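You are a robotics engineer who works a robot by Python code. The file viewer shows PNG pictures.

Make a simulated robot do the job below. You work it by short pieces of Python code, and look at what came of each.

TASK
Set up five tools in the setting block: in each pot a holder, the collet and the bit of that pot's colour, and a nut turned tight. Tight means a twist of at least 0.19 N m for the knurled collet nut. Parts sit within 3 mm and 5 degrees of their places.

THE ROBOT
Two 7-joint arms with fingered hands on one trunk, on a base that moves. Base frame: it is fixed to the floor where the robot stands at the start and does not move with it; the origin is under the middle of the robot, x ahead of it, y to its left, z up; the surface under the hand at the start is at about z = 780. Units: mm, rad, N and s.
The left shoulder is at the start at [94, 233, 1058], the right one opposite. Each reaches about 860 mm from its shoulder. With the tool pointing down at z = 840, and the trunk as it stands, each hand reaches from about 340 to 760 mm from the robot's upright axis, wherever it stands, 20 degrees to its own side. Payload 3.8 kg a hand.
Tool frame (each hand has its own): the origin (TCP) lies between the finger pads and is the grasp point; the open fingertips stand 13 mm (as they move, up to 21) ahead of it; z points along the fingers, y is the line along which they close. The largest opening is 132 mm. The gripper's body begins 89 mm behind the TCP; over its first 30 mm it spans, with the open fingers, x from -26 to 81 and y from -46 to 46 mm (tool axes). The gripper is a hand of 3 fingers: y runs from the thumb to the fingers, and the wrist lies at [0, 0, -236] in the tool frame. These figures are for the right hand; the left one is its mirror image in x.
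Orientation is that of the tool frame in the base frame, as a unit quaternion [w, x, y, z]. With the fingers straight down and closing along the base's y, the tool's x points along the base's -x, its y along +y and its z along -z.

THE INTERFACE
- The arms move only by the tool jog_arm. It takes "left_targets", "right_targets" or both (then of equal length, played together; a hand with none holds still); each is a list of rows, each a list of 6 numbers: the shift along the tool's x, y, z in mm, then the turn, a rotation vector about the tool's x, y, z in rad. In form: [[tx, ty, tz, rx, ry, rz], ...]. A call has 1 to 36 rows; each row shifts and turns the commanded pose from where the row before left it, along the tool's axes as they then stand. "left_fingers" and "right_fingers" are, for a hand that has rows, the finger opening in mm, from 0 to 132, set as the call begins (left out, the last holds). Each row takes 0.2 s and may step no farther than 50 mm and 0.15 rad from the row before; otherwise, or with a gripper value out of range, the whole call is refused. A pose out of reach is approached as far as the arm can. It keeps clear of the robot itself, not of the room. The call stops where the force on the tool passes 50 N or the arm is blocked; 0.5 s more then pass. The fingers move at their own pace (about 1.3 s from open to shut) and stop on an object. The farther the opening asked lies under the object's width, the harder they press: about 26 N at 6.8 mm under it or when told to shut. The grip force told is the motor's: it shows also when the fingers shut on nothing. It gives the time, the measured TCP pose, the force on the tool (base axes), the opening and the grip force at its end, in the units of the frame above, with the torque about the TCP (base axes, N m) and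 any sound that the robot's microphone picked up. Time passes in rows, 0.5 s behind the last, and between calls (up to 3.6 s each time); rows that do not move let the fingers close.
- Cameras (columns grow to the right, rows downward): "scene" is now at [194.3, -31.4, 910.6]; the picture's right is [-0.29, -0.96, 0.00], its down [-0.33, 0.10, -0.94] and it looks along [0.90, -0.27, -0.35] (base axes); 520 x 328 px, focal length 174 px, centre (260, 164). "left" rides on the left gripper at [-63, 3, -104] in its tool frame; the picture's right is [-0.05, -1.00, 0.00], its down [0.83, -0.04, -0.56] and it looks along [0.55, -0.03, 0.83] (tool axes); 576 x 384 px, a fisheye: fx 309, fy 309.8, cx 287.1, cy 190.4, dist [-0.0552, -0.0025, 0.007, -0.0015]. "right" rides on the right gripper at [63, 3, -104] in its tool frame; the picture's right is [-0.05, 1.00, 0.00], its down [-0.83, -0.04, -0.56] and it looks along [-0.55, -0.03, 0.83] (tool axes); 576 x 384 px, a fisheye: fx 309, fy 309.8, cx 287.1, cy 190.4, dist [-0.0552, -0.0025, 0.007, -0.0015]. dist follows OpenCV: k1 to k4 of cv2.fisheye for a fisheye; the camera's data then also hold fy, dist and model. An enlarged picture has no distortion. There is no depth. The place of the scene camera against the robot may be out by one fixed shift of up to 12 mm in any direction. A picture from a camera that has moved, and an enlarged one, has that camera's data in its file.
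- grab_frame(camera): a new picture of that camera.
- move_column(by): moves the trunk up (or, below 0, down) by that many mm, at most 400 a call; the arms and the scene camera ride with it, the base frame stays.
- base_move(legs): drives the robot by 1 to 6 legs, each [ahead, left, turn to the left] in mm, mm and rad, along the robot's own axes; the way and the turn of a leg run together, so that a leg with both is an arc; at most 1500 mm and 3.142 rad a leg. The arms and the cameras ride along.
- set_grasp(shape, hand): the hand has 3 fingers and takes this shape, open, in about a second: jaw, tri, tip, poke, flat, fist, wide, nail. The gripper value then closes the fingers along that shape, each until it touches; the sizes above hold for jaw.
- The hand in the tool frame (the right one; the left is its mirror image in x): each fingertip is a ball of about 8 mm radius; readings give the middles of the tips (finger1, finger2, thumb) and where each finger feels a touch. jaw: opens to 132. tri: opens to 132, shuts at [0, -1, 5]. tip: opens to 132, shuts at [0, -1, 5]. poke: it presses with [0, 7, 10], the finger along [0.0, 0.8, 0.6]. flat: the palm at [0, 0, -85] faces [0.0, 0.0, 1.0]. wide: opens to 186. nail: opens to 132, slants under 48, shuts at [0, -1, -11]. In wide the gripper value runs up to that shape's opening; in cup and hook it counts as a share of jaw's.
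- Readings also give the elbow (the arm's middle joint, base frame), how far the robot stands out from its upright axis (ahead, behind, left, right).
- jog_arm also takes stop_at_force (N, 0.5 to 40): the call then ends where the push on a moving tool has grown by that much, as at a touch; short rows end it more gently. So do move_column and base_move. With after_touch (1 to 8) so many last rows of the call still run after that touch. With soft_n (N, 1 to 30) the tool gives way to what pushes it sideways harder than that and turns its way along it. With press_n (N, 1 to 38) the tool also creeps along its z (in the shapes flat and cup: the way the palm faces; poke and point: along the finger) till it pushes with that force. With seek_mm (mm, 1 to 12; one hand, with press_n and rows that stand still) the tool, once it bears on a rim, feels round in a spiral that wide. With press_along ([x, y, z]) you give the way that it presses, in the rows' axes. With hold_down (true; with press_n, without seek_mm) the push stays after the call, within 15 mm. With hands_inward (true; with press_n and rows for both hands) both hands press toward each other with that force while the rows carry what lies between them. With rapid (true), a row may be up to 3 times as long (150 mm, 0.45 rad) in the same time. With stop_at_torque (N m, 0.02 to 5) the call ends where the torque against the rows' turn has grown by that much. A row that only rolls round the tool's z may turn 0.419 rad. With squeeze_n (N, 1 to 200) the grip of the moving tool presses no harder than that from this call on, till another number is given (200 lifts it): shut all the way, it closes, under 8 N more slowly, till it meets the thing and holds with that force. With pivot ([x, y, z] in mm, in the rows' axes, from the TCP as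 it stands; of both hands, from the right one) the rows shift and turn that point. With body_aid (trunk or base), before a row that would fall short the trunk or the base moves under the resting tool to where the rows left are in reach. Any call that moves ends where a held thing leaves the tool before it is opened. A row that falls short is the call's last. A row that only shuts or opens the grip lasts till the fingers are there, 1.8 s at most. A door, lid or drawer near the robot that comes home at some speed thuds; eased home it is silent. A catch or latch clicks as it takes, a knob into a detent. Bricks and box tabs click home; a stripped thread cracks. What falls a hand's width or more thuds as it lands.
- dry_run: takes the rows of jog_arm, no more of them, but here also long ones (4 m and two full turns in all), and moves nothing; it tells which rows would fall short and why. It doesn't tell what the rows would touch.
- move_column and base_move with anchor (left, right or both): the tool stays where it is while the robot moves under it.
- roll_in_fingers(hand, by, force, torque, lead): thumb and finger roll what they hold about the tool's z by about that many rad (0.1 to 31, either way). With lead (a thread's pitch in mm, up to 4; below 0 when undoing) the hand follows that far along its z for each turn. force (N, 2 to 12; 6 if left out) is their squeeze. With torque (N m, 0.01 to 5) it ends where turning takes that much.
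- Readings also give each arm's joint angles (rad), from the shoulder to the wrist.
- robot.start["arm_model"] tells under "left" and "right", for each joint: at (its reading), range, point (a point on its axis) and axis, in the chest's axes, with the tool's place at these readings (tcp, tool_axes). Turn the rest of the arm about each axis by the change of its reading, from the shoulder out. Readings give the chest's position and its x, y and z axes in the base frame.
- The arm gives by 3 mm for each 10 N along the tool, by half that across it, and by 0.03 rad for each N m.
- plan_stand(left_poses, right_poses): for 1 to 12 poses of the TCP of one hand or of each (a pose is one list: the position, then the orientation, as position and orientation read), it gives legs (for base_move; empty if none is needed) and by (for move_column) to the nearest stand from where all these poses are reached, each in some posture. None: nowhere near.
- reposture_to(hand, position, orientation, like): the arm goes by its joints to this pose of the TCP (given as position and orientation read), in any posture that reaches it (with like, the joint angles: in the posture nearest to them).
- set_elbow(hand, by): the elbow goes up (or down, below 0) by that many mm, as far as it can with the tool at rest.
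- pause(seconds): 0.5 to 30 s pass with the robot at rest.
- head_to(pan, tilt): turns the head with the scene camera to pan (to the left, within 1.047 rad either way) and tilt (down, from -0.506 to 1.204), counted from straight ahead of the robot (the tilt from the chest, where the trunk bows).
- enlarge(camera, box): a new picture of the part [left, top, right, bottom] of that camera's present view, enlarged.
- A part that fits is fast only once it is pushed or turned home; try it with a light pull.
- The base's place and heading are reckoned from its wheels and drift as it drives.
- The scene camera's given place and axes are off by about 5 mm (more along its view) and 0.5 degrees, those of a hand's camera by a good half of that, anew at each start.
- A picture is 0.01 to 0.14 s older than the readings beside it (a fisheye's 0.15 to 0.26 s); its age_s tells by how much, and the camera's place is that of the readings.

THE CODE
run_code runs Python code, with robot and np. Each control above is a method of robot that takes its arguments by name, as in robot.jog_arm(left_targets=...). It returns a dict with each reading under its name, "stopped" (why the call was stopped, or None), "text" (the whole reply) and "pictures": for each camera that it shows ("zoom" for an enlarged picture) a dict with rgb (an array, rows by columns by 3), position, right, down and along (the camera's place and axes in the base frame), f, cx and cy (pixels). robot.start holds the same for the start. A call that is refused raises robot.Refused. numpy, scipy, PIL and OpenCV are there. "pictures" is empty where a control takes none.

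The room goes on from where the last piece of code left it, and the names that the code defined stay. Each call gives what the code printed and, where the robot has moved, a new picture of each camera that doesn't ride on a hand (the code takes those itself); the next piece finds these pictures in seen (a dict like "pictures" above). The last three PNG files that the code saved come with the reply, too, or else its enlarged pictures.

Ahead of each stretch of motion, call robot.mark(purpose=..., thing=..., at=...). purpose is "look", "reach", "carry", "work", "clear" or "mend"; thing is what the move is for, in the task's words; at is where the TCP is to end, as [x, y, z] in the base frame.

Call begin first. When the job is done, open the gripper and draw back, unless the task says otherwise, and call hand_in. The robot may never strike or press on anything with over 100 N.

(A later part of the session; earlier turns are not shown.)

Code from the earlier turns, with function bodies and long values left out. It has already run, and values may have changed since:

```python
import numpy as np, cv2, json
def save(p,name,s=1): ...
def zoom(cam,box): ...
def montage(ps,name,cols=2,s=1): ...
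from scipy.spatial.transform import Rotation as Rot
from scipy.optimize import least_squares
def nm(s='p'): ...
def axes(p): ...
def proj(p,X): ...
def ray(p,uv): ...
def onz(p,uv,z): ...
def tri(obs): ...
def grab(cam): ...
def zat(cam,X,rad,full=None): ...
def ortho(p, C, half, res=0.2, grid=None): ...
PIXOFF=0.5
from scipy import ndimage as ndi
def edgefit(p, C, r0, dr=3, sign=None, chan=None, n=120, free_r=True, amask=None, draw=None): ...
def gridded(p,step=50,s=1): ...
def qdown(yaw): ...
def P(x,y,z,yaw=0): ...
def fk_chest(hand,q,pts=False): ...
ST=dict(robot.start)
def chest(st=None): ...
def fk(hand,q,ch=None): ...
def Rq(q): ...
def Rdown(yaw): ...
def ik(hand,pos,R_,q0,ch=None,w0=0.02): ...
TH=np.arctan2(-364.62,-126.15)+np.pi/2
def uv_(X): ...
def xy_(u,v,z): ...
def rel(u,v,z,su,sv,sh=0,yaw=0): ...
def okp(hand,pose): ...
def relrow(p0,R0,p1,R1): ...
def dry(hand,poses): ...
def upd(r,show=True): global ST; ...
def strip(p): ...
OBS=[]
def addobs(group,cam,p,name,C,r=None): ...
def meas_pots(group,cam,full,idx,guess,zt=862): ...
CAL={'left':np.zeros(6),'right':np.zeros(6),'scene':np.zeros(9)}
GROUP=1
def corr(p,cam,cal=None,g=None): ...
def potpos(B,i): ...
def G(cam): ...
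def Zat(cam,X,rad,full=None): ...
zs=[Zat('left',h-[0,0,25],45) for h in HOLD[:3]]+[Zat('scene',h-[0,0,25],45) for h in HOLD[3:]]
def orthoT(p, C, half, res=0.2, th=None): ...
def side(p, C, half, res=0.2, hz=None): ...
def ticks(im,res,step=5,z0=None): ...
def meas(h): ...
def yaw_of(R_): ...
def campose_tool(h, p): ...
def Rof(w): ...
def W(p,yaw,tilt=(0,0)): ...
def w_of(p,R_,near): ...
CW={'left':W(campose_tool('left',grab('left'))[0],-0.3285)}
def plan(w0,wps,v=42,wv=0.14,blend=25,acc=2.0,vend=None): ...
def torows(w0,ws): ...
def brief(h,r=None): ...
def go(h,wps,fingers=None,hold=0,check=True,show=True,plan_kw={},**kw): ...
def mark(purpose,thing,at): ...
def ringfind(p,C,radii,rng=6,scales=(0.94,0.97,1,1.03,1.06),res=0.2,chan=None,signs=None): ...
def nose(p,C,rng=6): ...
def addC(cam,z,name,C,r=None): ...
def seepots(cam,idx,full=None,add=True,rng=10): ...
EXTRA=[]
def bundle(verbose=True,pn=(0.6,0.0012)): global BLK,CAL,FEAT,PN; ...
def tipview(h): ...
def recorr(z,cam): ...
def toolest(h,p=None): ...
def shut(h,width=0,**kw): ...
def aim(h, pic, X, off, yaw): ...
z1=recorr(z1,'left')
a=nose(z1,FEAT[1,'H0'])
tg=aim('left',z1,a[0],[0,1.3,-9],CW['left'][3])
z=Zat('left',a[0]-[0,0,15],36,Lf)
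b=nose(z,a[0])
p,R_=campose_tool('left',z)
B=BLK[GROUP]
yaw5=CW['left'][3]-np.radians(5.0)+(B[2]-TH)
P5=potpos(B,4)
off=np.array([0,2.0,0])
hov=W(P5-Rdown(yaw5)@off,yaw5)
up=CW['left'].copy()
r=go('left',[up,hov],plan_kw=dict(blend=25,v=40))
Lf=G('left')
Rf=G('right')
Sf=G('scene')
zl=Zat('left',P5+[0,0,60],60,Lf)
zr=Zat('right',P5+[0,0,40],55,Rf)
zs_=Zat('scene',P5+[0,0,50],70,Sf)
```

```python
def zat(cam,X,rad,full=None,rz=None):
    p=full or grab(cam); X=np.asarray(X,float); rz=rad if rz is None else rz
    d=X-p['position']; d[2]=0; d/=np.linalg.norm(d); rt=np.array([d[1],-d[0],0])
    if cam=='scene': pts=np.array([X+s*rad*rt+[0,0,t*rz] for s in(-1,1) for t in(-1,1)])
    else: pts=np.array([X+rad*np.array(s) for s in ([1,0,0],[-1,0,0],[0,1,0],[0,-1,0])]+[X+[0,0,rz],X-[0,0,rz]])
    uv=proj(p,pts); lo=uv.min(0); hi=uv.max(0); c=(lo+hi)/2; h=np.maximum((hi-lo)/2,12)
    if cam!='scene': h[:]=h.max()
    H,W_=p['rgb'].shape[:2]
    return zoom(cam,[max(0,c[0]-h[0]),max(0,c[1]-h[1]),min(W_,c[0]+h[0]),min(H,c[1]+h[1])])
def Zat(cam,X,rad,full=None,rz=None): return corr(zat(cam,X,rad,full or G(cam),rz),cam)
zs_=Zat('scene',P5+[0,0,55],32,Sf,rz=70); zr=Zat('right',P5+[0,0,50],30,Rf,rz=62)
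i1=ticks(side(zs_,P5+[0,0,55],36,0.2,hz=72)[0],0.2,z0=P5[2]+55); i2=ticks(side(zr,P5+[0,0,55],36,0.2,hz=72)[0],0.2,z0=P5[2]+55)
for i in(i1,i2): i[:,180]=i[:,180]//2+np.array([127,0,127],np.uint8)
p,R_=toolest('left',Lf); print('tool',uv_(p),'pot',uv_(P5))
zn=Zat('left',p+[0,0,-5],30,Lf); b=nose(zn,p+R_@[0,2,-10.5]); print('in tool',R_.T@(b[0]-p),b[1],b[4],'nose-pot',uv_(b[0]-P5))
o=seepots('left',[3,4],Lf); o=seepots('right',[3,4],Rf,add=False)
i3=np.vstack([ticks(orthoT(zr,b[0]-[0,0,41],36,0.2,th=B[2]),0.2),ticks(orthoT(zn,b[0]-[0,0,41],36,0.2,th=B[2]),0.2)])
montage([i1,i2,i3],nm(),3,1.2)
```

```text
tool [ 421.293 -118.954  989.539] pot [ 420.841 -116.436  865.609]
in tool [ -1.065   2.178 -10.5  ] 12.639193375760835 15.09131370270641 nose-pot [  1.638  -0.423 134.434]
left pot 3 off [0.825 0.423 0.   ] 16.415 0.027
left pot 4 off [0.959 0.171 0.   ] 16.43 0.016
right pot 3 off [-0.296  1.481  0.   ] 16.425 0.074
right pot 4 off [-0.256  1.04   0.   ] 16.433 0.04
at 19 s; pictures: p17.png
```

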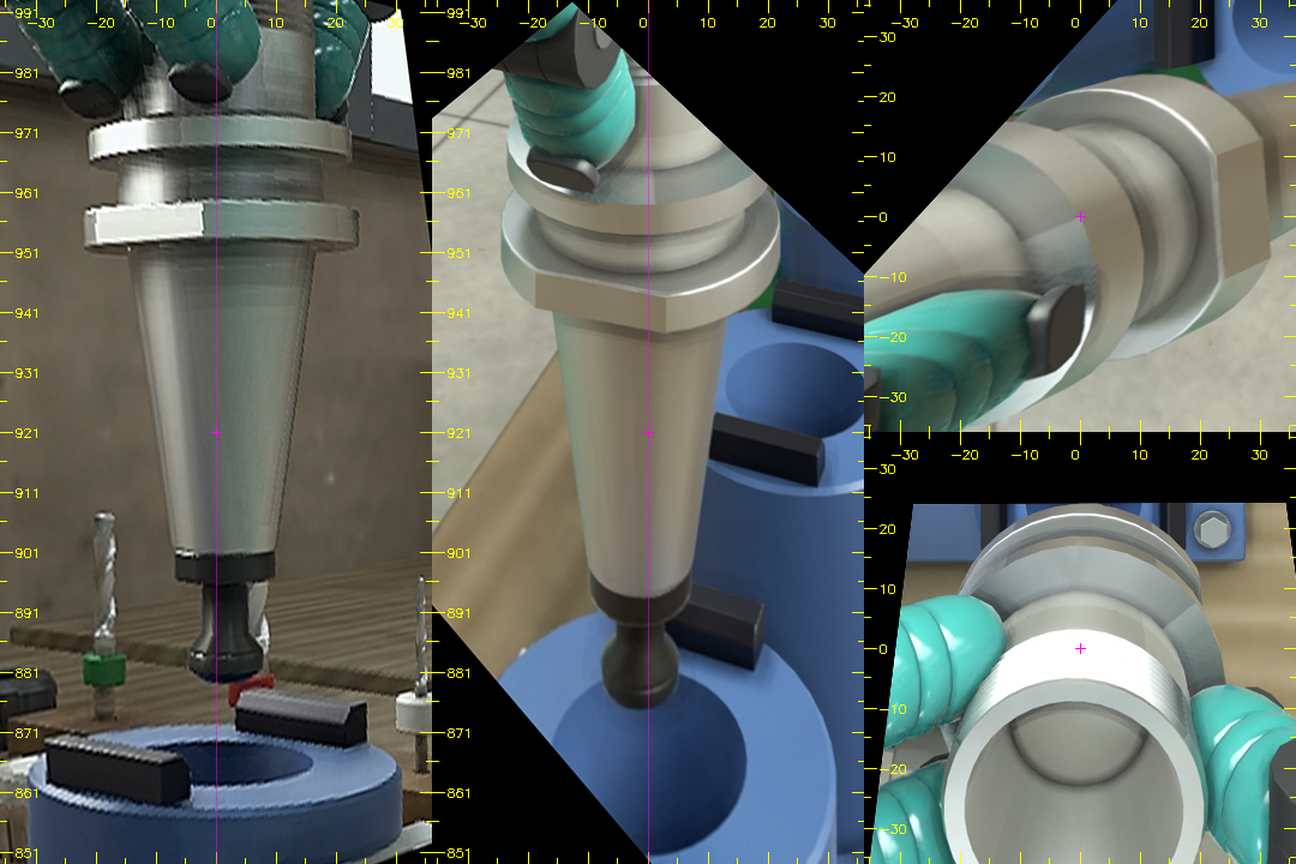

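```python
w=CW['left'].copy(); w[:3]+=xy_(0.6,0.3,0); w[3]-=np.radians(2.0)
w1=w.copy(); w1[2]-=72; w2=w.copy(); w2[2]-=90
mark('carry','holder',w2)
r=go('left',[w1],plan_kw=dict(v=28))
r=go('left',[w2],plan_kw=dict(v=3,acc=1),stop_at_force=7)
Lf=G('left'); Sf=G('scene'); Rf=G('right')
zs_=Zat('scene',P5+[0,0,20],34,Sf,rz=34); zr=Zat('right',P5+[0,0,15],36,Rf); zl=Zat('left',P5+[0,0,25],36,Lf)
montage([ticks(side(zs_,P5+[0,0,20],36,0.15)[0],0.15,z0=P5[2]+20),zr,zl],nm(),3,0.85)
```

```text
t=20.1 left uvz=[ 420.7   -119.516  916.9  ] yaw-TH=-5.2 err=[-1.048 -1.101 -1.1  ] [0.627 4.329 1.115] F=[-0.2, 0.1, -4.7] M=[0.05, 0.02, -0.02] w=25.3 ff=26.0 stopped=None
   > left_touch: [[-8.7, 15.5, 5.3], [7.9, 14.5, 5.0], [-1.3, -13.7, 3.0]]
   > left joints allow a turn about the tool's z of: [2.967, -3.142]
t=21.9 left uvz=[ 424.098 -118.023  906.3  ] yaw-TH=-5.2 err=[ 2.652 -0.801  6.3  ] [0.627 6.284 0.696] F=[0.7, 3.1, -5.8] M=[0.11, -0.01, -0.03] w=25.4 ff=25.4 stopped=stopped in row 6 (left hand): the force on the tool changed by as much as was asked; the commanded pose now lies on the row's line, as far along as the tool got
   > left_touch: [[-8.9, 15.6, 5.8], [7.5, 14.6, 6.0], [-1.5, -14.0, 3.2]]
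   > left joints allow a turn about the tool's z of: [2.967, -3.142]
   > stopped in row 6 (left hand): the force on the tool changed by as much as was asked; the commanded pose now lies on the row's line, as far along as the tool got
at 22 s; pictures: scene, p18.png
```

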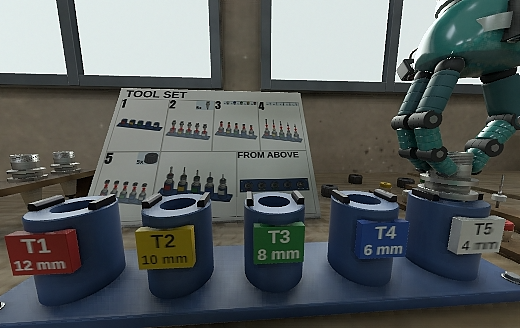

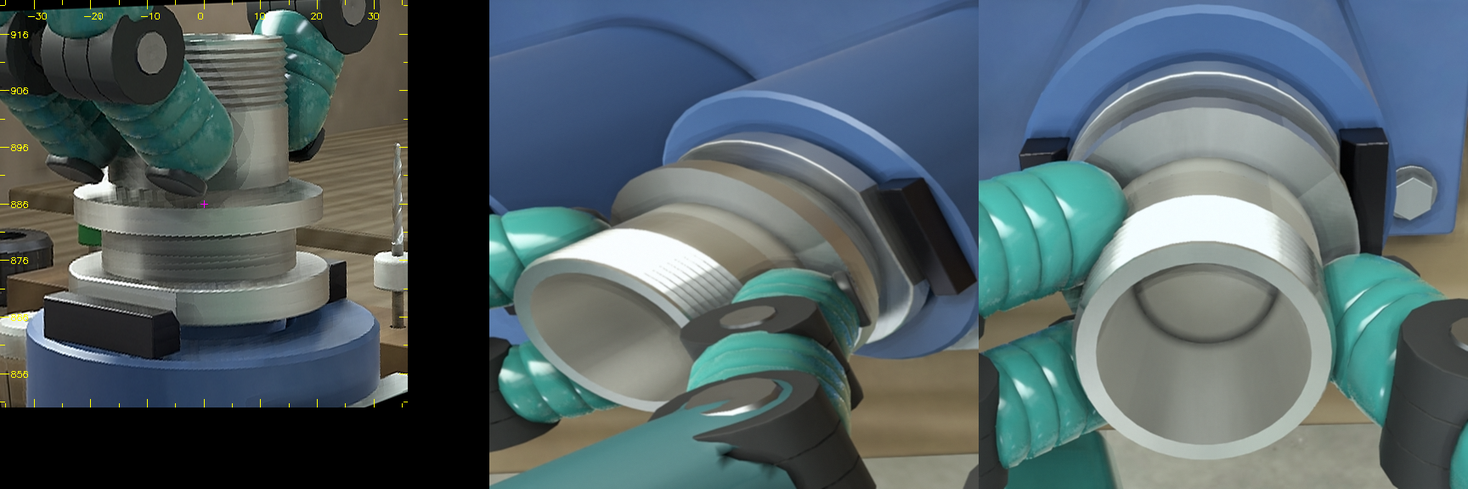

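```python
def press(h,n,rows=5,**kw):
    r=upd(robot.jog_arm(**{h+'_targets':[[0.]*6]*rows},press_n=n,**kw)); brief(h,r); print('   mean',ST.get(h+'_mean force')); CW[h]=w_of(*meas(h),CW[h][3]); return r
p,R_=toolest('left'); print(uv_(p))
mark('work','holder',CW['left'][:3]-[0,0,3])
r=press('left',8,6,soft_n=2)
Lf=G('left'); Sf=G('scene'); Rf=G('right'); p,R_=toolest('left',Lf); print(uv_(p))
zs_=Zat('scene',P5+[0,0,20],34,Sf,rz=34); zr=Zat('right',P5+[0,0,15],36,Rf); zl=Zat('left',P5+[0,0,25],36,Lf)
montage([ticks(side(zs_,P5+[0,0,20],36,0.15)[0],0.15,z0=P5[2]+20),zr,zl],nm(),3,0.85)
```

```text
[ 422.576 -118.094  906.861]
t=23.3 left uvz=[ 421.191 -118.183  902.7  ] yaw-TH=-5.3 err=[-2.8  0.8 -3.6] [-1.954 -6.706 -2.65 ] F=[1.5, 1.1, 2.8] M=[0.11, -0.05, -0.01] w=25.8 ff=26.0 stopped=None
   > left_touch: [[-8.1, 15.5, 4.4], [8.2, 13.5, 4.9], [-1.7, -14.5, 2.8]]
   > left joints allow a turn about the tool's z of: [2.967, -3.142]
   mean [0.7, 2.72, 1.19]
[ 421.435 -117.873  902.067]
at 23 s; pictures: scene, p19.png
```

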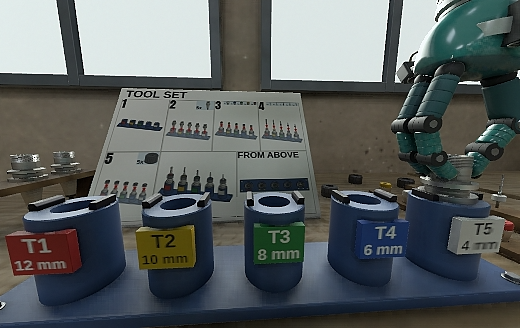

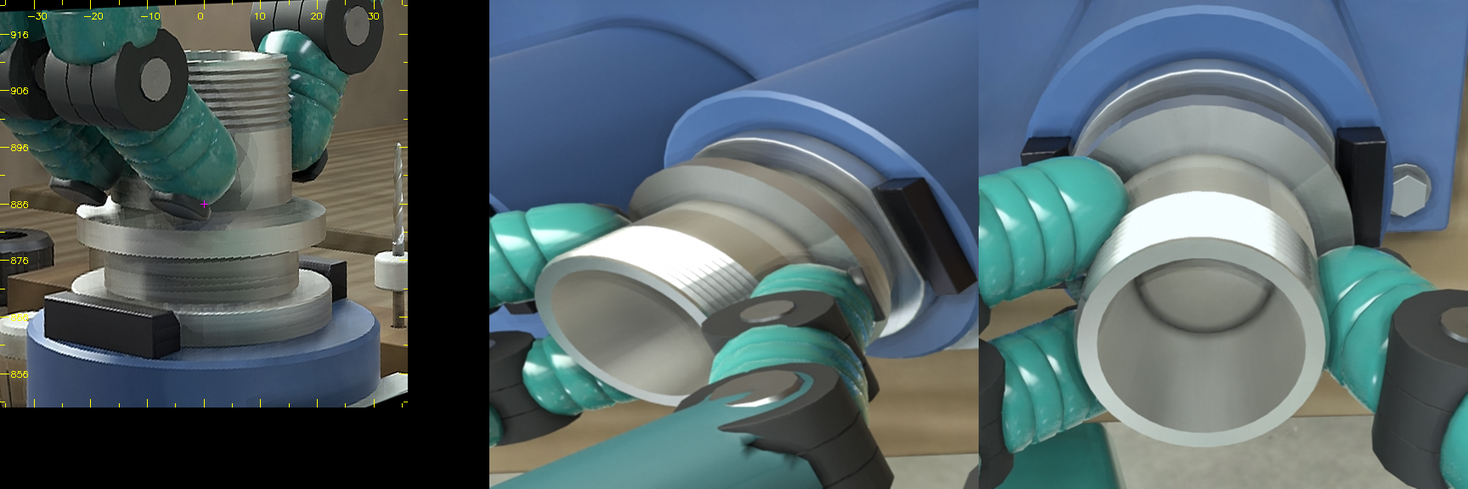

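```python
def go(h,wps,fingers=None,hold=0,lead=0,check=True,show=True,plan_kw={},**kw):
    ws=plan(CW[h],wps,**plan_kw); rows=[[0.]*6]*lead+torows(CW[h],ws)+[[0.]*6]*hold
    assert len(rows)<=36,len(rows)
    if check:
        t=robot.dry_run(**{h+'_targets':rows})['text']
        if not t.startswith('every row'): print('DRY:',t); raise RuntimeError('dry')
    a={h+'_targets':rows,**kw}
    if fingers is not None: a[h+'_fingers']=float(fingers)
    r=upd(robot.jog_arm(**a)); CW[h]=ws[-1].copy()
    if show: brief(h,r)
    if r['stopped'] or 'press_n' in kw or 'soft_n' in kw: sync(h)
    return r
def sync(h):
    a=w_of(*meas(h),CW[h][3]); b=w_of(*toolest(h),CW[h][3]); CW[h]=(a+b)/2
def brief(h,r=None):
    p,R_=meas(h); w=w_of(p,R_,CW[h][3])
    print(f"t={ST['time_s']} {h} uvz={np.round(uv_(p),1)} yaw={np.degrees(w[3]-TH):.1f} err={np.round((w-CW[h])[:3],1)} tilt={np.round(1000*w[4:],1)} F={ST[h+'_contact_force']} M={ST[h+'_moment']} w={ST[h+'_grip_width']} ff={ST[h+'_finger_force']}")
    if r is not None:
        for l in r['text'].split('\n'):
            if not l.startswith(('left','right','time_s','trunk','robot x','stands','chest','head pan')) or l.startswith(h+'_touch'): print('   >',l)
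def clear_to(h,thing,nxt,ztop,hov,fingers,mid=(),blend=30):
    up=CW[h].copy(); up[2]=ztop; up[4:]=0
    mark('clear',thing,up)
    r=upd(robot.jog_arm(**{h+'_targets':[[0.]*6],h+'_fingers':float(fingers)}))
    mark('reach',nxt,hov)
    return go(h,[up,*mid,hov],plan_kw=dict(blend=blend))
sync('left'); print(CW['left'])
RN=12.75; ZH=901.0
H0=FEAT[1,'H0'].copy(); Ub=np.array([np.cos(B[2]),np.sin(B[2]),0]); Vb=np.array([-np.sin(B[2]),np.cos(B[2]),0])
def Hguess(i): return np.r_[(H0+Ub*68.3*i)[:2],ZH]
hov=W(Hguess(1)+[0,0,45]-Vb*1.5,TH-np.radians(5))
r=clear_to('left','holder','holder',965,hov,60)
def see_holder(i,guess=None):
    f=G('left'); g=Hguess(i) if guess is None else guess
    z=Zat('left',g-[0,0,18],34,f); C,s,sc=ringfind(z,g,[12.75,15.2],8,scales=(0.98,1,1.02))
    Ci,ri,ei=edgefit(z,C,12.75*s,0.7); Co,ro,eo=edgefit(z,C,15.2*s,0.5); print('holder',i,uv_(Ci),ri,ei,ro,eo,uv_(Co-Ci))
    return z,Ci
z1,C=see_holder(1)
save(ticks(orthoT(z1,C-[0,0,40],28,0.07,th=B[2]),0.07),nm())
```

```text
[ 359.566 -249.294  902.383   -0.424    0.      -0.002]
t=30.1 left uvz=[461.5 502.4 942.7] yaw=-4.6 err=[-2.   0.  -3.3] tilt=[-3.5  2.8] F=[0.6, -0.1, 0.1] M=[0.0, 0.0, -0.01] w=59.1 ff=0.0
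holder 1 [463.764 508.263 901.   ] 12.707264465724998 0.02014697456970982 15.170770287068141 0.04479911928327329 [ 0.088 -0.017  0.   ]
at 30 s; pictures: scene, p20.png
```

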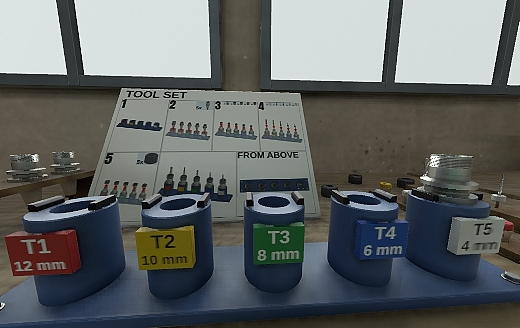

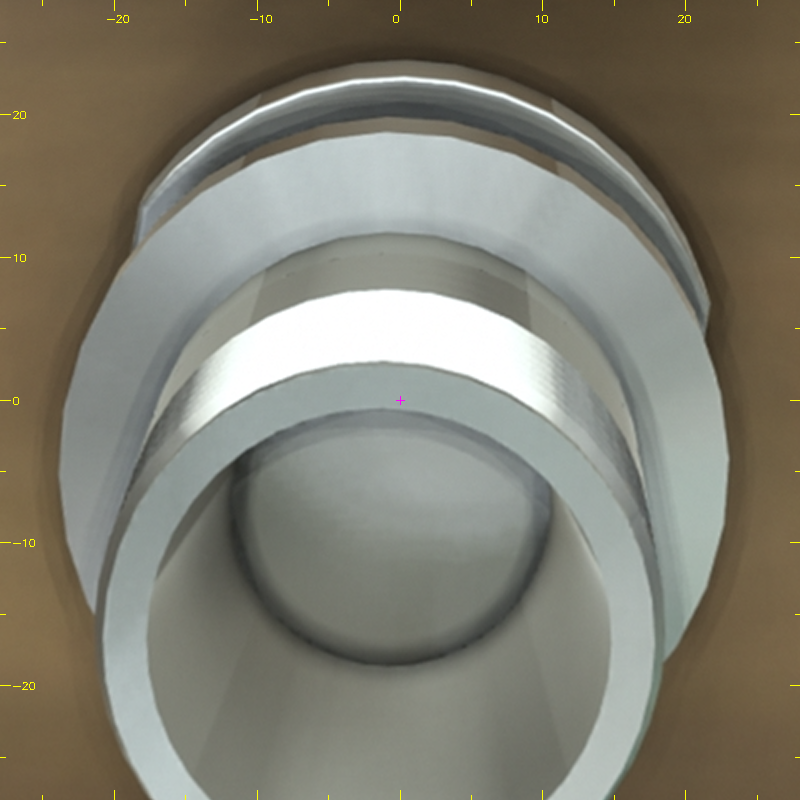

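```python
def nose_tool(h,guess_tool=(0,2,-10.5),f=None):
    f=f or G(h); p,R_=campose_tool(h,f); g=p+R_@np.array(guess_tool,float)
    z=Zat(h,g-[0,0,12],34,f); C,s,sc=ringfind(z,g,[12.75,15.2],4,scales=(0.97,0.985,1,1.015,1.03))
    Ci,ri,ei=edgefit(z,C,12.75*s,0.7); Co,ro,eo=edgefit(z,C,15.2*s,0.5)
    k=(12.75+15.2)/(ri+ro); X=z['position']+(Ci-z['position'])*k
    print('nose in tool',R_.T@(X-p),round(ri,2),round(ro,2),round(ei,3)); return z,X
def pick_holder(z1,C,flat_deg,ipot):
    sync('left'); y=CW['left'][3]
    tg=aim('left',z1,C,[0,1.8,-10],y); tg[4:]=0; up=tg.copy(); up[2]+=25
    mark('reach','holder',tg)
    go('left',[up,tg],fingers=50,plan_kw=dict(v=25)); shut('left',0)
    assert 23<ST['left_grip_width']<29
    y2=y-np.radians(flat_deg); Pp=potpos(BLK[GROUP],ipot)
    hov=W(Pp-Rdown(y2)@[0,2,0],y2); hov[2]=991; up=CW['left'].copy(); up[2]=1000
    return up,hov
def check_holder(ipot):
    Pp=potpos(BLK[GROUP],ipot); f=G('left'); zn,X=nose_tool('left',f=f)
    o=seepots('left',[ipot],f); Pm=o[ipot][1]; d=X-Pm; print('nose-pot',uv_(d))
    zs_=Zat('scene',Pp+[0,0,55],32,None,rz=70); i1=ticks(side(zs_,Pp+[0,0,55],36,0.2,hz=72)[0],0.2,z0=Pp[2]+55); i1[:,180]=i1[:,180]//2+np.array([127,0,127],np.uint8)
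    save(np.hstack([i1,ticks(orthoT(zn,X-[0,0,40],28.8,0.08,th=B[2]),0.08)]),nm())
    return d
up,hov=pick_holder(z1,C,-9.8,3)
mark('carry','holder',hov); r=go('left',[up,hov],plan_kw=dict(blend=25,v=40))
d=check_holder(3)
```

```text
t=31.4 left uvz=[463.8 504.5 890. ] yaw=-4.6 err=[-0.1 -1.2 -1.6] tilt=[-1.5  2.4] F=[0.2, 0.9, 0.4] M=[-0.03, 0.03, -0.02] w=48.8 ff=0.1
t=32.9 left uvz=[463.8 504.9 890.3] yaw=-4.6 err=[ 0.1 -0.8 -1.3] tilt=[-1.5  2.4] F=[-0.1, -0.5, 0.3] M=[0.04, -0.03, 0.03] w=24.4 ff=18.2
   > left_touch: [[-8.5, 11.0, 4.9], [8.7, 11.1, 7.3], [-0.3, -17.4, 4.5]]
   tips [[-12.3, 17.1, 4.4], [12.2, 14.8, 5.2], [-0.2, -25.4, 3.6]]
t=37.0 left uvz=[423.7 -24.8 990.2] yaw=4.9 err=[ 1.2 -2.2 -0.8] tilt=[ 4.  -0.5] F=[0.4, -0.4, -5.4] M=[0.02, 0.01, -0.02] w=23.6 ff=25.9
   > left_touch: [[-9.7, 12.8, 5.8], [7.8, 11.1, 4.9], [0.8, -16.8, 2.6]]
nose in tool [ -1.983  -0.076 -11.332] 12.86 15.34 0.126
left pot 3 off [ 1.729 -0.532  0.   ] 16.413 0.015
nose-pot [  1.376  -2.639 135.764]
at 37 s; pictures: scene, p21.png
```

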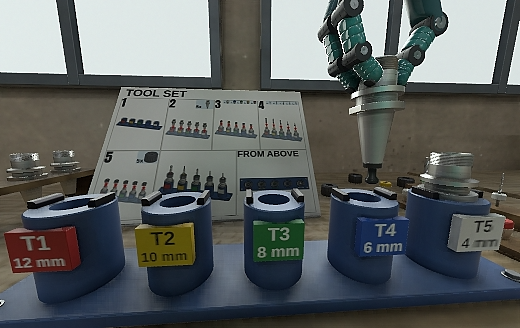

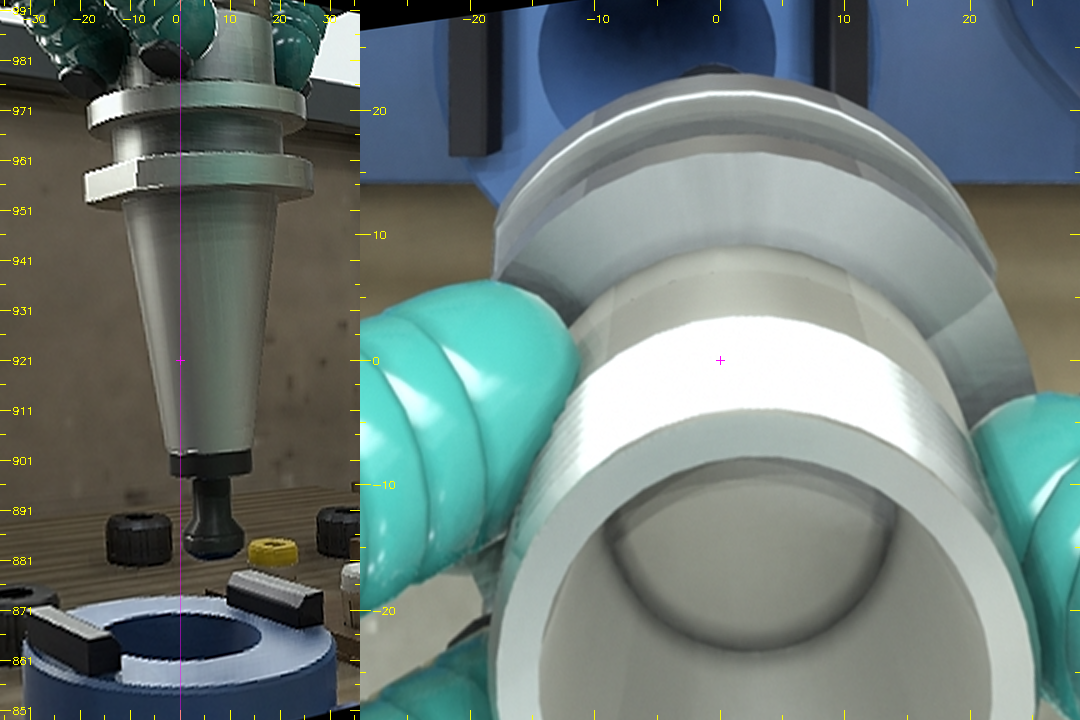

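```python
def frame_of(ax):
    ax=ax/np.linalg.norm(ax); e1=np.cross([0,1,0],ax); e1/=np.linalg.norm(e1); return e1,np.cross(ax,e1),ax
def model_pts(q,p,items):
    # q = origin(3), axis slope (2); returns points and outward directions of the modelled edges
    o=q[:3]; e1,e2,ax=frame_of(np.array([q[3],q[4],1.])); P_=[];N_=[];S_=[];I_=[]
    for k,it in enumerate(items):
        if it[0]=='c':
            _,r,h,a0,a1,sg=it; c=o+ax*h; d=p['position']-c; a_cam=np.arctan2(d@e2,d@e1)
            a=a_cam+np.radians(np.linspace(a0,a1,max(6,int(abs(a1-a0)/6)))); n=np.cos(a)[:,None]*e1+np.sin(a)[:,None]*e2
            P_.append(c+r*n); N_.append(n); S_+= [sg]*len(a); I_+=[k]*len(a)
        else:
            _,r0,h0,r1,h1,sides,sg=it
            for s in sides:
                for t in np.linspace(0,1,max(4,int(abs(h1-h0)/1.5))):
                    r=r0+(r1-r0)*t; c=o+ax*(h0+(h1-h0)*t); d=p['position']-c; dz=d@ax; dh=d-dz*ax; D=np.linalg.norm(dh); dh/=D
                    cs=np.clip((r+dz*(r1-r0)/(h1-h0))/D,-.95,.95); n=cs*dh+s*np.sqrt(1-cs*cs)*np.cross(ax,dh)
                    P_.append((c+r*n)[None]); N_.append(n[None]); S_.append(sg); I_.append(k)
    return np.vstack(P_),np.vstack(N_),np.array(S_),np.array(I_)
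def axisfit(q0,views,search=(2.0,1.0,0.6,0.4),prior=(5,5,3,0.08,0.08),draw=False,free=True):
    q=np.array(q0,float); gs=[ndi.gaussian_filter(p['rgb'].astype(float),(0.9,0.9,0)) for p,_ in views]
    nb=[len(it) for _,it in views]; b=np.zeros(sum(nb)); ob=np.r_[0,np.cumsum(nb)]
    for dr in search:
        T=[]
        for iv,((p,items),g) in enumerate(zip(views,gs)):
            P_,N_,S_,I_=model_pts(q,p,items); t=np.linspace(-dr,dr,41); P_=P_+N_*b[ob[iv]+I_][:,None]
            uv=proj(p,P_[:,None]+N_[:,None]*t[None,:,None])-PIXOFF
            v=np.stack([ndi.map_coordinates(g[...,c],[uv[...,1],uv[...,0]],order=1,mode='nearest') for c in range(3)],-1)
            d=np.gradient(v,axis=1); m=np.linalg.norm(d,axis=-1); m=np.where((S_[:,None]==0)|(np.sign(d.sum(-1))==S_[:,None]),m,0)
            j=m.argmax(1); w=m.max(1)/(t[1]-t[0]); ok=(j>0)&(j<40)&(w>8); k=np.arange(len(j)); H,W_=g.shape[:2]
            tuv=uv[k,j]+PIXOFF; ok&=(tuv[:,0]>2)&(tuv[:,0]<W_-2)&(tuv[:,1]>2)&(tuv[:,1]<H-2)
            tg=np.cross(N_,frame_of(np.array([q[3],q[4],1.]))[2]); iss=np.array([items[i][0]=='s' for i in I_]); tg[iss]=frame_of(np.array([q[3],q[4],1.]))[2]
            tt=proj(p,P_+tg*0.5)-proj(p,P_); nn=np.c_[tt[:,1],-tt[:,0]]; nn/=np.linalg.norm(nn,axis=1,keepdims=True)
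            sc=np.maximum(np.abs(((proj(p,P_+N_)-proj(p,P_))*nn).sum(1)),1e-3)
            T.append((tuv,nn/sc[:,None],ok))
        def f(x):
            res=[(x[:5]-q0)/np.array(prior),x[5:]/(0.15 if free else 1e-3)]
            for iv,((p,items),(tuv,nn,ok)) in enumerate(zip(views,T)):
                P_,N_,_,I_=model_pts(x[:5],p,items); res.append((((proj(p,P_+N_*x[5+ob[iv]+I_][:,None])-tuv)*nn).sum(1))[ok]/0.15)
            return np.concatenate(res)
        s=least_squares(f,np.r_[q,b],loss='cauchy',f_scale=1.0,x_scale=np.r_[1,1,1,.02,.02,np.ones(len(b))],max_nfev=20); q=s.x[:5]; b=s.x[5:]
    e=np.abs(s.fun[5+len(b):])*0.15; ims=[]
    if draw:
        for iv,(p,items) in enumerate(views):
            im=p['rgb'].copy(); P_,N_,_,I_=model_pts(q,p,items)
            for uv in proj(p,P_+N_*b[ob[iv]+I_][:,None]): cv2.circle(im,(int(uv[0]),int(uv[1])),1,(255,0,255),-1)
            ims.append(im)
    return q,b,float(np.median(e)),ims
HS_=[('s',15.3,-51,9.2,-94,(-1,1),0),('s',6.1,-113,6.1,-116,(-1,1),0),('s',23,-41.5,23,-45,(1,),0)]
HL_=[('c',12.75,0,0,354,0),('c',15.2,0,-110,110,0),('c',15.2,0,130,230,0),('c',23,-46,-50,50,0)]
def fit_holder(ipot,draw=True):
    Pp=potpos(BLK[GROUP],ipot); f=G('left'); zn,X=nose_tool('left',f=f)
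    o=seepots('left',[ipot],f,add=False); Pm=o[ipot][1]
    zs_=Zat('scene',Pp+[0,0,55],32,None,rz=70)
    Cs,rs,es=edgefit(zs_,Pp,16.35,1.5,sign=1); d=Pp-zs_['position']; rt=np.cross(d,[0,0,1]); rt/=np.linalg.norm(rt)
    zs_['position']=zs_['position']+(Pm-Pp)-rt*((Cs-Pp)@rt)   # both views share the same pot
    q=np.r_[X,0,0]; q,b,e,_=axisfit(q,[(zn,HL_[:3]),(zs_,HS_[:2])],search=(5,3,1.5),free=False,prior=(2,2,2,.08,.08))
    q,b,e,ims=axisfit(q,[(zn,HL_),(zs_,HS_)],search=(1.2,.7,.4),draw=draw)
    print('nose-pot',uv_(q[:3]-Pm),'slope uv',uv_(np.r_[q[3:],0])[:2],'b',b,'e',e)
    return q,Pm,zn,zs_,ims
q,Pm,zn,zs_,ims=fit_holder(3); montage(ims,nm(),2)
```

```text
nose in tool [ -1.991  -0.078 -11.343] 12.86 15.35 0.125
left pot 3 off [ 1.729 -0.534  0.   ] 16.415 0.015
nose-pot [  0.914  -2.649 134.927] slope uv [0.031 0.032] b [-0.032  0.012 -0.085 -0.301 -0.087 -0.169  0.097] e 0.04681920725502867
at 37 s; pictures: p22.png
```

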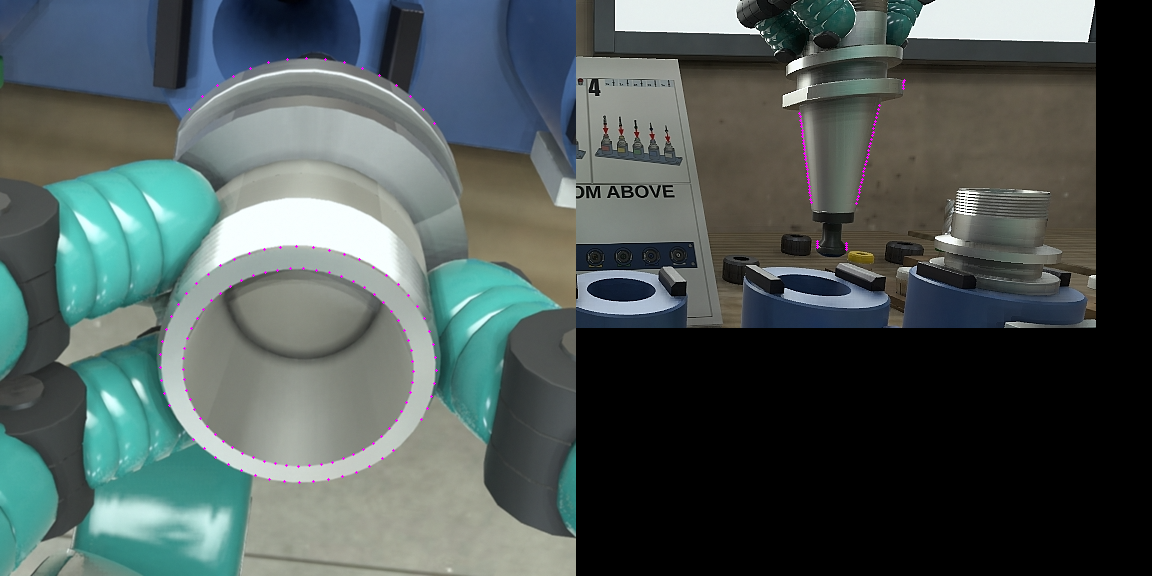

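```python
def place_pose(h,pic,q,target,dyaw=0.,keep=1.0):
    # command that stands the held part (origin q[:3], slope q[3:]) upright with its origin on target
    p,R_=campose_tool(h,pic); ax=np.array([q[3],q[4],1.]); ax/=np.linalg.norm(ax)
    Rc=Rot.from_rotvec([0,0,dyaw]).as_matrix()@Rot.from_rotvec(keep*np.cross(ax,[0,0,1.])).as_matrix()
    p2=np.asarray(target)-Rc@(q[:3]-p)
    return w_of(CW[h][:3]+(p2-p),Rc@Rof(CW[h]),CW[h][3]+dyaw)
def flat_dir(z,q,uvs,h=-40.5):
    ax=frame_of(np.array([q[3],q[4],1.]))[2]; c=q[:3]+ax*h; P_=[]
    for uv in uvs:
        d=ray(z,uv); P_.append(z['position']+d*((c-z['position'])@ax)/(d@ax))
    d=P_[0]-P_[1]; return np.degrees(np.arctan2(-d@Ub,d@Vb)),np.linalg.norm(d)
fd=flat_dir(zn,q,[(177,130),(462,187)]); print(fd)
ZSEAT=46.3
def seat_holder(ipot,q,Pm,zn,flat):
    tg=place_pose('left',zn,q,Pm+[0,0,ZSEAT+5],-np.radians(flat))
    mid=tg.copy(); mid[2]=CW['left'][2]-25
    mark('carry','holder',tg-[0,0,5,0,0,0])
    go('left',[mid,tg],plan_kw=dict(v=22,blend=15),stop_at_force=None) if False else go('left',[mid,tg],plan_kw=dict(v=22,blend=15))
    mark('work','holder',tg-[0,0,5,0,0,0]); press('left',8,6,soft_n=2)
    Pp=potpos(BLK[GROUP],ipot); zs_=Zat('scene',Pp+[0,0,20],34,None,rz=34); zl=Zat('left',Pp+[0,0,25],36)
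    save(np.hstack([ticks(side(zs_,Pp+[0,0,20],36,0.15)[0],0.15,z0=Pp[2]+20),cv2.resize(zl['rgb'],(480,480))]),nm())
seat_holder(3,q,Pm,zn,fd[0])
```

```text
(np.float64(-3.030695930441866), np.float64(40.52351976711775))
t=38.6 left uvz=[420.8 -19.7 907.1] yaw=8.1 err=[-0.3  0.6 -0.2] tilt=[ 22.6 -36.3] F=[-0.2, -0.7, -4.5] M=[-0.02, 0.05, 0.0] w=23.6 ff=26.1
   > left_touch: [[-9.4, 11.4, 5.9], [8.1, 10.2, 4.9], [1.1, -17.5, 3.3]]
t=40.0 left uvz=[421.8 -20.3 902.6] yaw=8.1 err=[ 0.5 -0.3 -4.7] tilt=[ 20.4 -38.1] F=[-0.2, -1.8, 2.3] M=[0.0, 0.0, 0.02] w=24.0 ff=26.0
   > left_touch: [[-9.4, 12.4, 4.8], [8.8, 9.9, 5.9], [1.1, -17.9, 2.7]]
   mean [-0.66, -1.97, 0.77]
at 40 s; pictures: scene, p23.png
```

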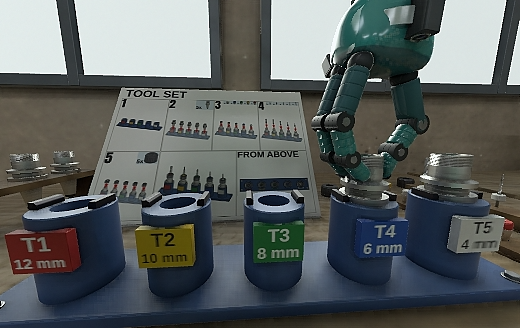

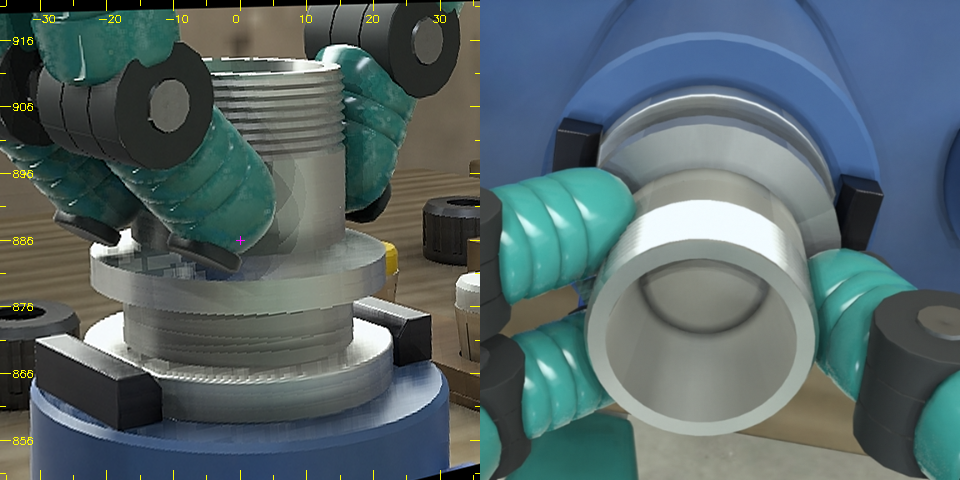

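```python
def nxt_holder(i,yawdeg):
    hov=W(Hguess(i)+[0,0,47]-Vb*0,TH+np.radians(yawdeg))
    CW['left'][2]-=2.0
    r=clear_to('left','holder','holder',965,hov,60)
    z1,C=see_holder(i)
    save(ticks(orthoT(z1,C-[0,0,40.5]+Ub*8,26,0.1,th=B[2]),0.1),nm()); return z1,C
z1,C=nxt_holder(2,7)
```

```text
t=46.5 left uvz=[530.3 503.6 946.4] yaw=6.8 err=[-1.5  0.1 -1.6] tilt=[ 5.8 -2.6] F=[0.6, -0.9, 0.2] M=[0.02, 0.01, 0.01] w=59.8 ff=0.0
holder 2 [532.253 503.669 901.   ] 12.733926947034723 0.02219010743308658 15.195241613766148 0.05126837847139676 [0.089 0.023 0.   ]
at 46 s; pictures: scene, p24.png
```

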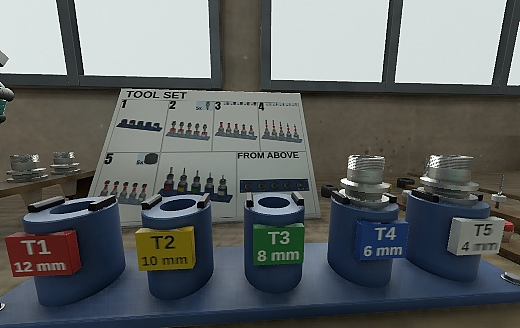

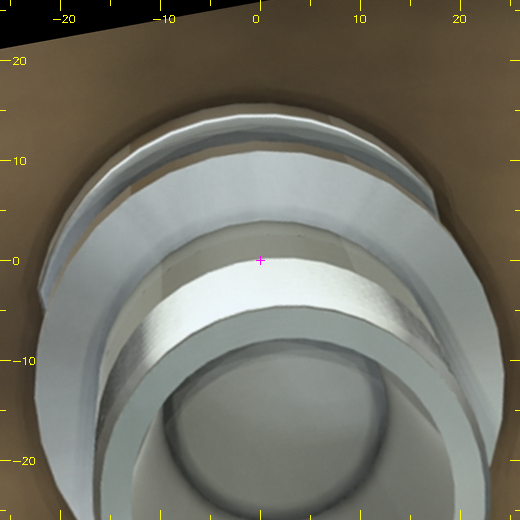

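```python
def pick_holder(z1,C,flat_deg,ipot,mid=()):
    sync('left'); y=CW['left'][3]
    tg=aim('left',z1,C,[0,1.5,-8],y); tg[4:]=0; up=tg.copy(); up[2]+=25
    mark('reach','holder',tg)
    go('left',[up,tg],fingers=46,plan_kw=dict(v=25)); shut('left',0)
    assert 22<ST['left_grip_width']<29
    y2=y-np.radians(flat_deg); Pp=potpos(BLK[GROUP],ipot)
    hov=W(Pp-Rdown(y2)@[0,1.5,0],y2); hov[2]=993; up=CW['left'].copy(); up[2]=1002
    mids=[W(xy_(u,v,1002),y+(y2-y)*t) for u,v,t in mid]
    mark('carry','holder',hov); go('left',[up,*mids,hov],plan_kw=dict(blend=[25]+[60]*len(mids),v=40))
    q,Pm,zn,zs_,ims=fit_holder(ipot)
    im=ticks(orthoT(zn,q[:3]-np.array([q[3],q[4],1])*40.5+Ub*8,26,0.1,th=B[2]),0.1)
    montage([im,ims[1]],nm(),2)
    return q,Pm,zn
def flat_from_ortho(zn,q,pts):
    C=q[:3]-np.array([q[3],q[4],1])*40.5+Ub*8
    return flat_dir(zn,q,[proj(zn,C-(y-259.5)*0.1*Ub-(x-259.5)*0.1*Vb) for x,y in pts])
q,Pm,zn=pick_holder(z1,C,14.2,2,mid=[(480,400,0.2)])
```

```text
t=47.9 left uvz=[534.2 501.3 896. ] yaw=6.9 err=[ 1.5 -0.3  3.1] tilt=[0.2 2. ] F=[0.8, 0.3, 0.3] M=[-0.01, -0.01, -0.01] w=44.7 ff=0.2
t=49.6 left uvz=[534.2 501.3 895.7] yaw=6.9 err=[ 1.5 -0.3  2.8] tilt=[0.2 2. ] F=[-0.8, -0.3, -0.2] M=[-0.01, 0.02, -0.04] w=22.6 ff=18.0
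   > left_touch: [[-8.1, 13.7, 4.8], [8.2, 14.7, 5.1], [-1.4, -13.8, 3.8]]
   tips [[-12.5, 19.0, 5.5], [11.8, 20.1, 4.7], [0.9, -20.0, 4.3]]
t=53.3 left uvz=[425.9  74.9 994.9] yaw=-7.2 err=[4.2 0.9 1.9] tilt=[4.3 1. ] F=[0.3, -0.2, -5.5] M=[-0.01, 0.01, 0.01] w=22.6 ff=25.2
   > left_touch: [[-8.9, 13.5, 5.8], [8.7, 14.7, 4.8], [-1.2, -13.8, 3.4]]
nose in tool [ 1.257  2.71  -5.305] 12.07 14.41 0.064
left pot 2 off [0.538 0.068 0.   ] 16.414 0.018
nose-pot [  1.06    2.68  133.745] slope uv [-0.001  0.024] b [ 0.034  0.075 -0.024 -0.009  0.324 -0.027  0.025] e 0.04338423476551537
at 53 s; pictures: scene, p25.png
```

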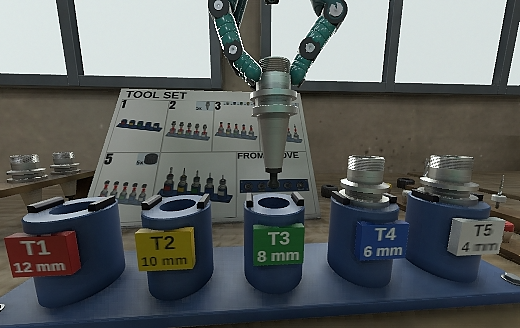

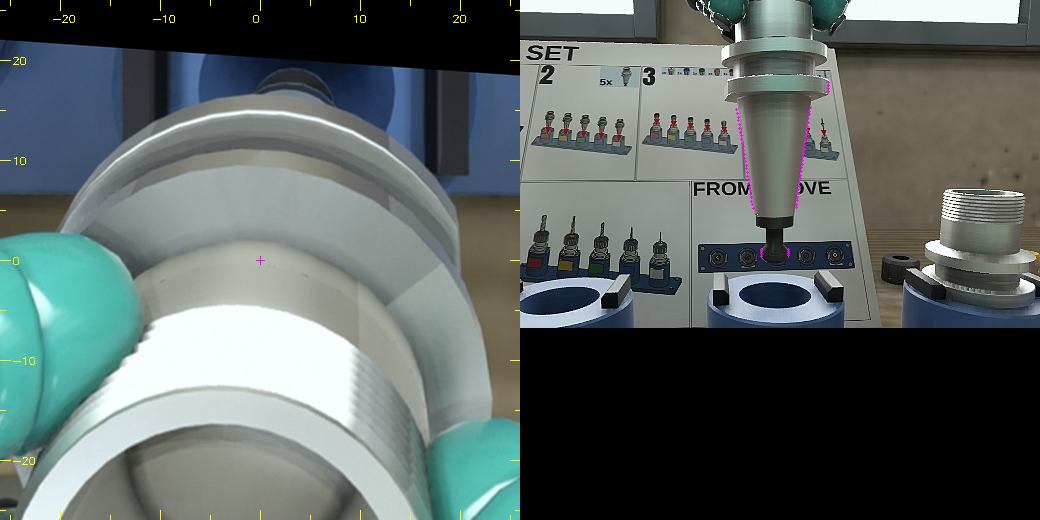

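```python
fd=flat_from_ortho(zn,q,[(72,203),(457,212)]); print(fd)
seat_holder(2,q,Pm,zn,-0.8)
```

```text
(np.float64(-0.8491997176029674), np.float64(38.54108113801184))
t=55.0 left uvz=[423.   72.  914.1] yaw=-6.3 err=[2.3 1.2 3.6] tilt=[19.5 -4.4] F=[-0.2, 0.0, -6.1] M=[-0.01, 0.01, 0.02] w=22.6 ff=26.2
   > left_touch: [[-9.0, 13.9, 5.2], [9.1, 15.2, 5.2], [-1.5, -14.0, 3.8]]
t=56.4 left uvz=[423.4  73.1 907. ] yaw=-6.3 err=[ 3.   2.2 -3.5] tilt=[17.6 -4. ] F=[3.3, -0.4, 2.1] M=[0.02, 0.01, -0.08] w=22.5 ff=26.3
   > left_touch: [[-9.0, 14.2, 5.0], [9.4, 14.9, 4.7], [-1.3, -14.0, 3.3]]
   mean [0.72, -0.05, -0.95]
at 56 s; pictures: scene, p26.png
```

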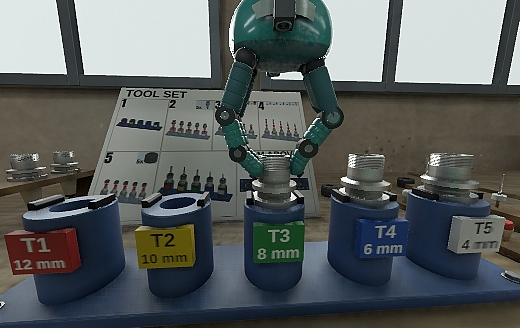

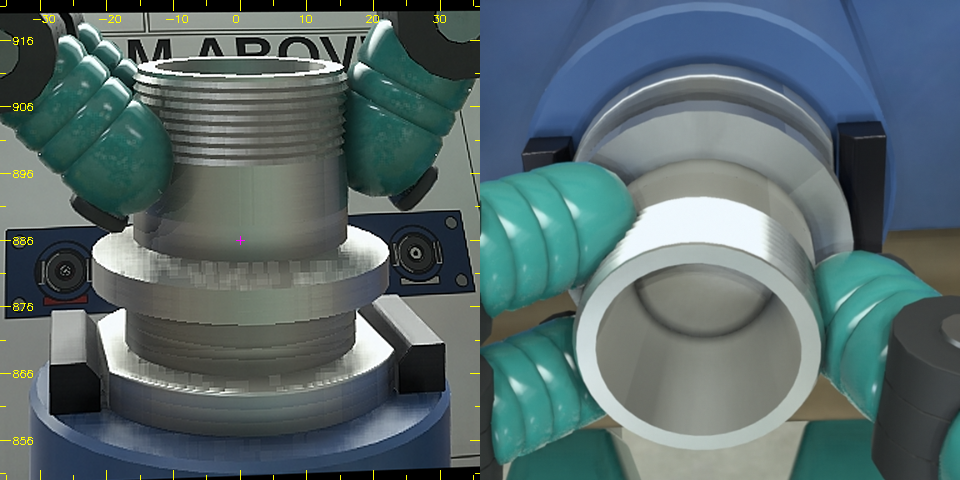

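```python
def nxt_holder(i,yawdeg,mid=()):
    hov=W(Hguess(i)+[0,0,45]-Vb*1.5,TH+np.radians(yawdeg))
    CW['left'][2]-=2.0
    mids=[W(xy_(u,v,965),TH+np.radians(yawdeg)) for u,v in mid]
    r=clear_to('left','holder','holder',965,hov,56,mid=mids,blend=[30]+[70]*len(mids))
    print('cam-implied now',uv_(toolest('left')[0]),ST['chest position'])
    z1,C=see_holder(i)
    save(ticks(orthoT(z1,C-[0,0,40.5]+Ub*8,26,0.1,th=B[2]),0.1),nm()); return z1,C
z1,C=nxt_holder(3,0,mid=[(490,470)])
```

```text
t=62.7 left uvz=[597.4 499.  949.5] yaw=-0.1 err=[-3.5 -1.9  3.5] tilt=[2.3 1.6] F=[0.0, 0.8, 0.3] M=[-0.03, 0.03, -0.02] w=55.3 ff=0.0
cam-implied now [598.244 500.031 949.123] [129.1, 69.6, 1047.8]
holder 3 [601.379 503.183 901.   ] 12.790451060670469 0.018723425308551533 15.250504143255817 0.04747061067560132 [0.073 0.008 0.   ]
at 63 s; pictures: scene, p27.png
```

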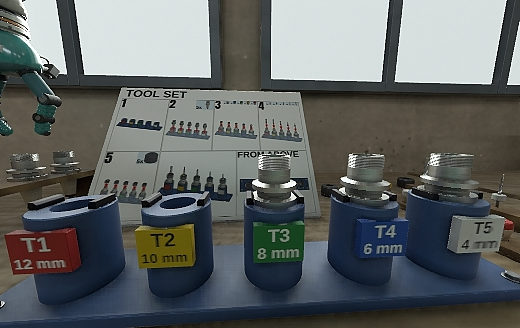

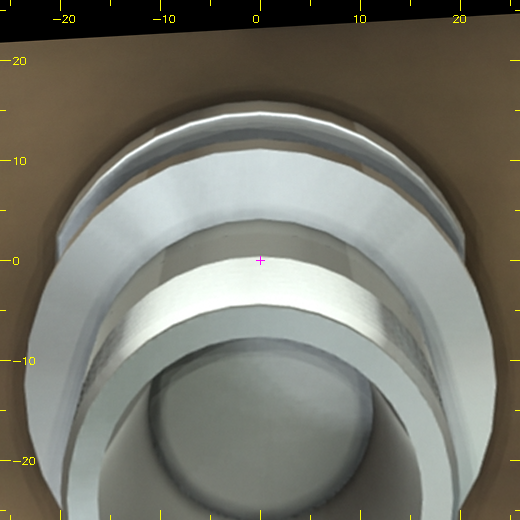

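```python
def resee(i):
    f=G('left'); print('cam-implied later',uv_(toolest('left',f)[0])); return see_holder(i)
def sync(h):
    b=w_of(*toolest(h),CW[h][3]); a=w_of(*meas(h),CW[h][3]); CW[h]=np.r_[b[:3],((a+b)/2)[3:]]
z1,C=resee(3)
q,Pm,zn=pick_holder(z1,C,-0.3,1,mid=[(480,470,0.5)])
```

```text
cam-implied later [598.244 500.031 949.123]
holder 3 [601.378 503.181 901.   ] 12.79034718215229 0.0178416307295457 15.249316841075371 0.046761733124686344 [0.072 0.008 0.   ]
t=64.1 left uvz=[602.5 501.8 892.4] yaw=-0.0 err=[ 1.  -0.3 -0.6] tilt=[ 2.  -0.3] F=[0.4, 0.0, 0.0] M=[0.0, 0.01, -0.03] w=45.2 ff=0.0
t=65.4 left uvz=[602.6 501.5 892.6] yaw=-0.1 err=[ 1.  -0.6 -0.4] tilt=[ 2.  -0.3] F=[-0.2, -1.6, 0.6] M=[0.03, -0.01, 0.03] w=23.1 ff=17.9
   > left_touch: [[-7.8, 14.1, 5.0], [9.8, 15.5, 4.6], [1.8, -14.8, 3.9]]
   tips [[-12.0, 18.9, 5.2], [11.8, 20.5, 4.4], [-0.1, -21.0, 3.6]]
t=69.1 left uvz=[425.4 168.8 988.5] yaw=-0.0 err=[ 2.3  0.1 -4.5] tilt=[ 2.  -0.3] F=[0.0, 0.1, -4.9] M=[0.01, -0.01, 0.02] w=22.6 ff=26.3
   > left_touch: [[-7.8, 13.0, 3.4], [10.1, 16.5, 4.8], [1.1, -14.4, 4.2]]
nose in tool [ 3.713  2.547 -9.144] 12.55 15.0 0.078
left pot 1 off [-0.664 -0.645  0.   ] 16.485 0.019
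nose-pot [ -1.813   2.33  132.495] slope uv [-0.018  0.018] b [ 0.011  0.019 -0.045 -0.165  0.048 -0.02  -0.333] e 0.03689746898349107
at 69 s; pictures: scene, p28.png
```

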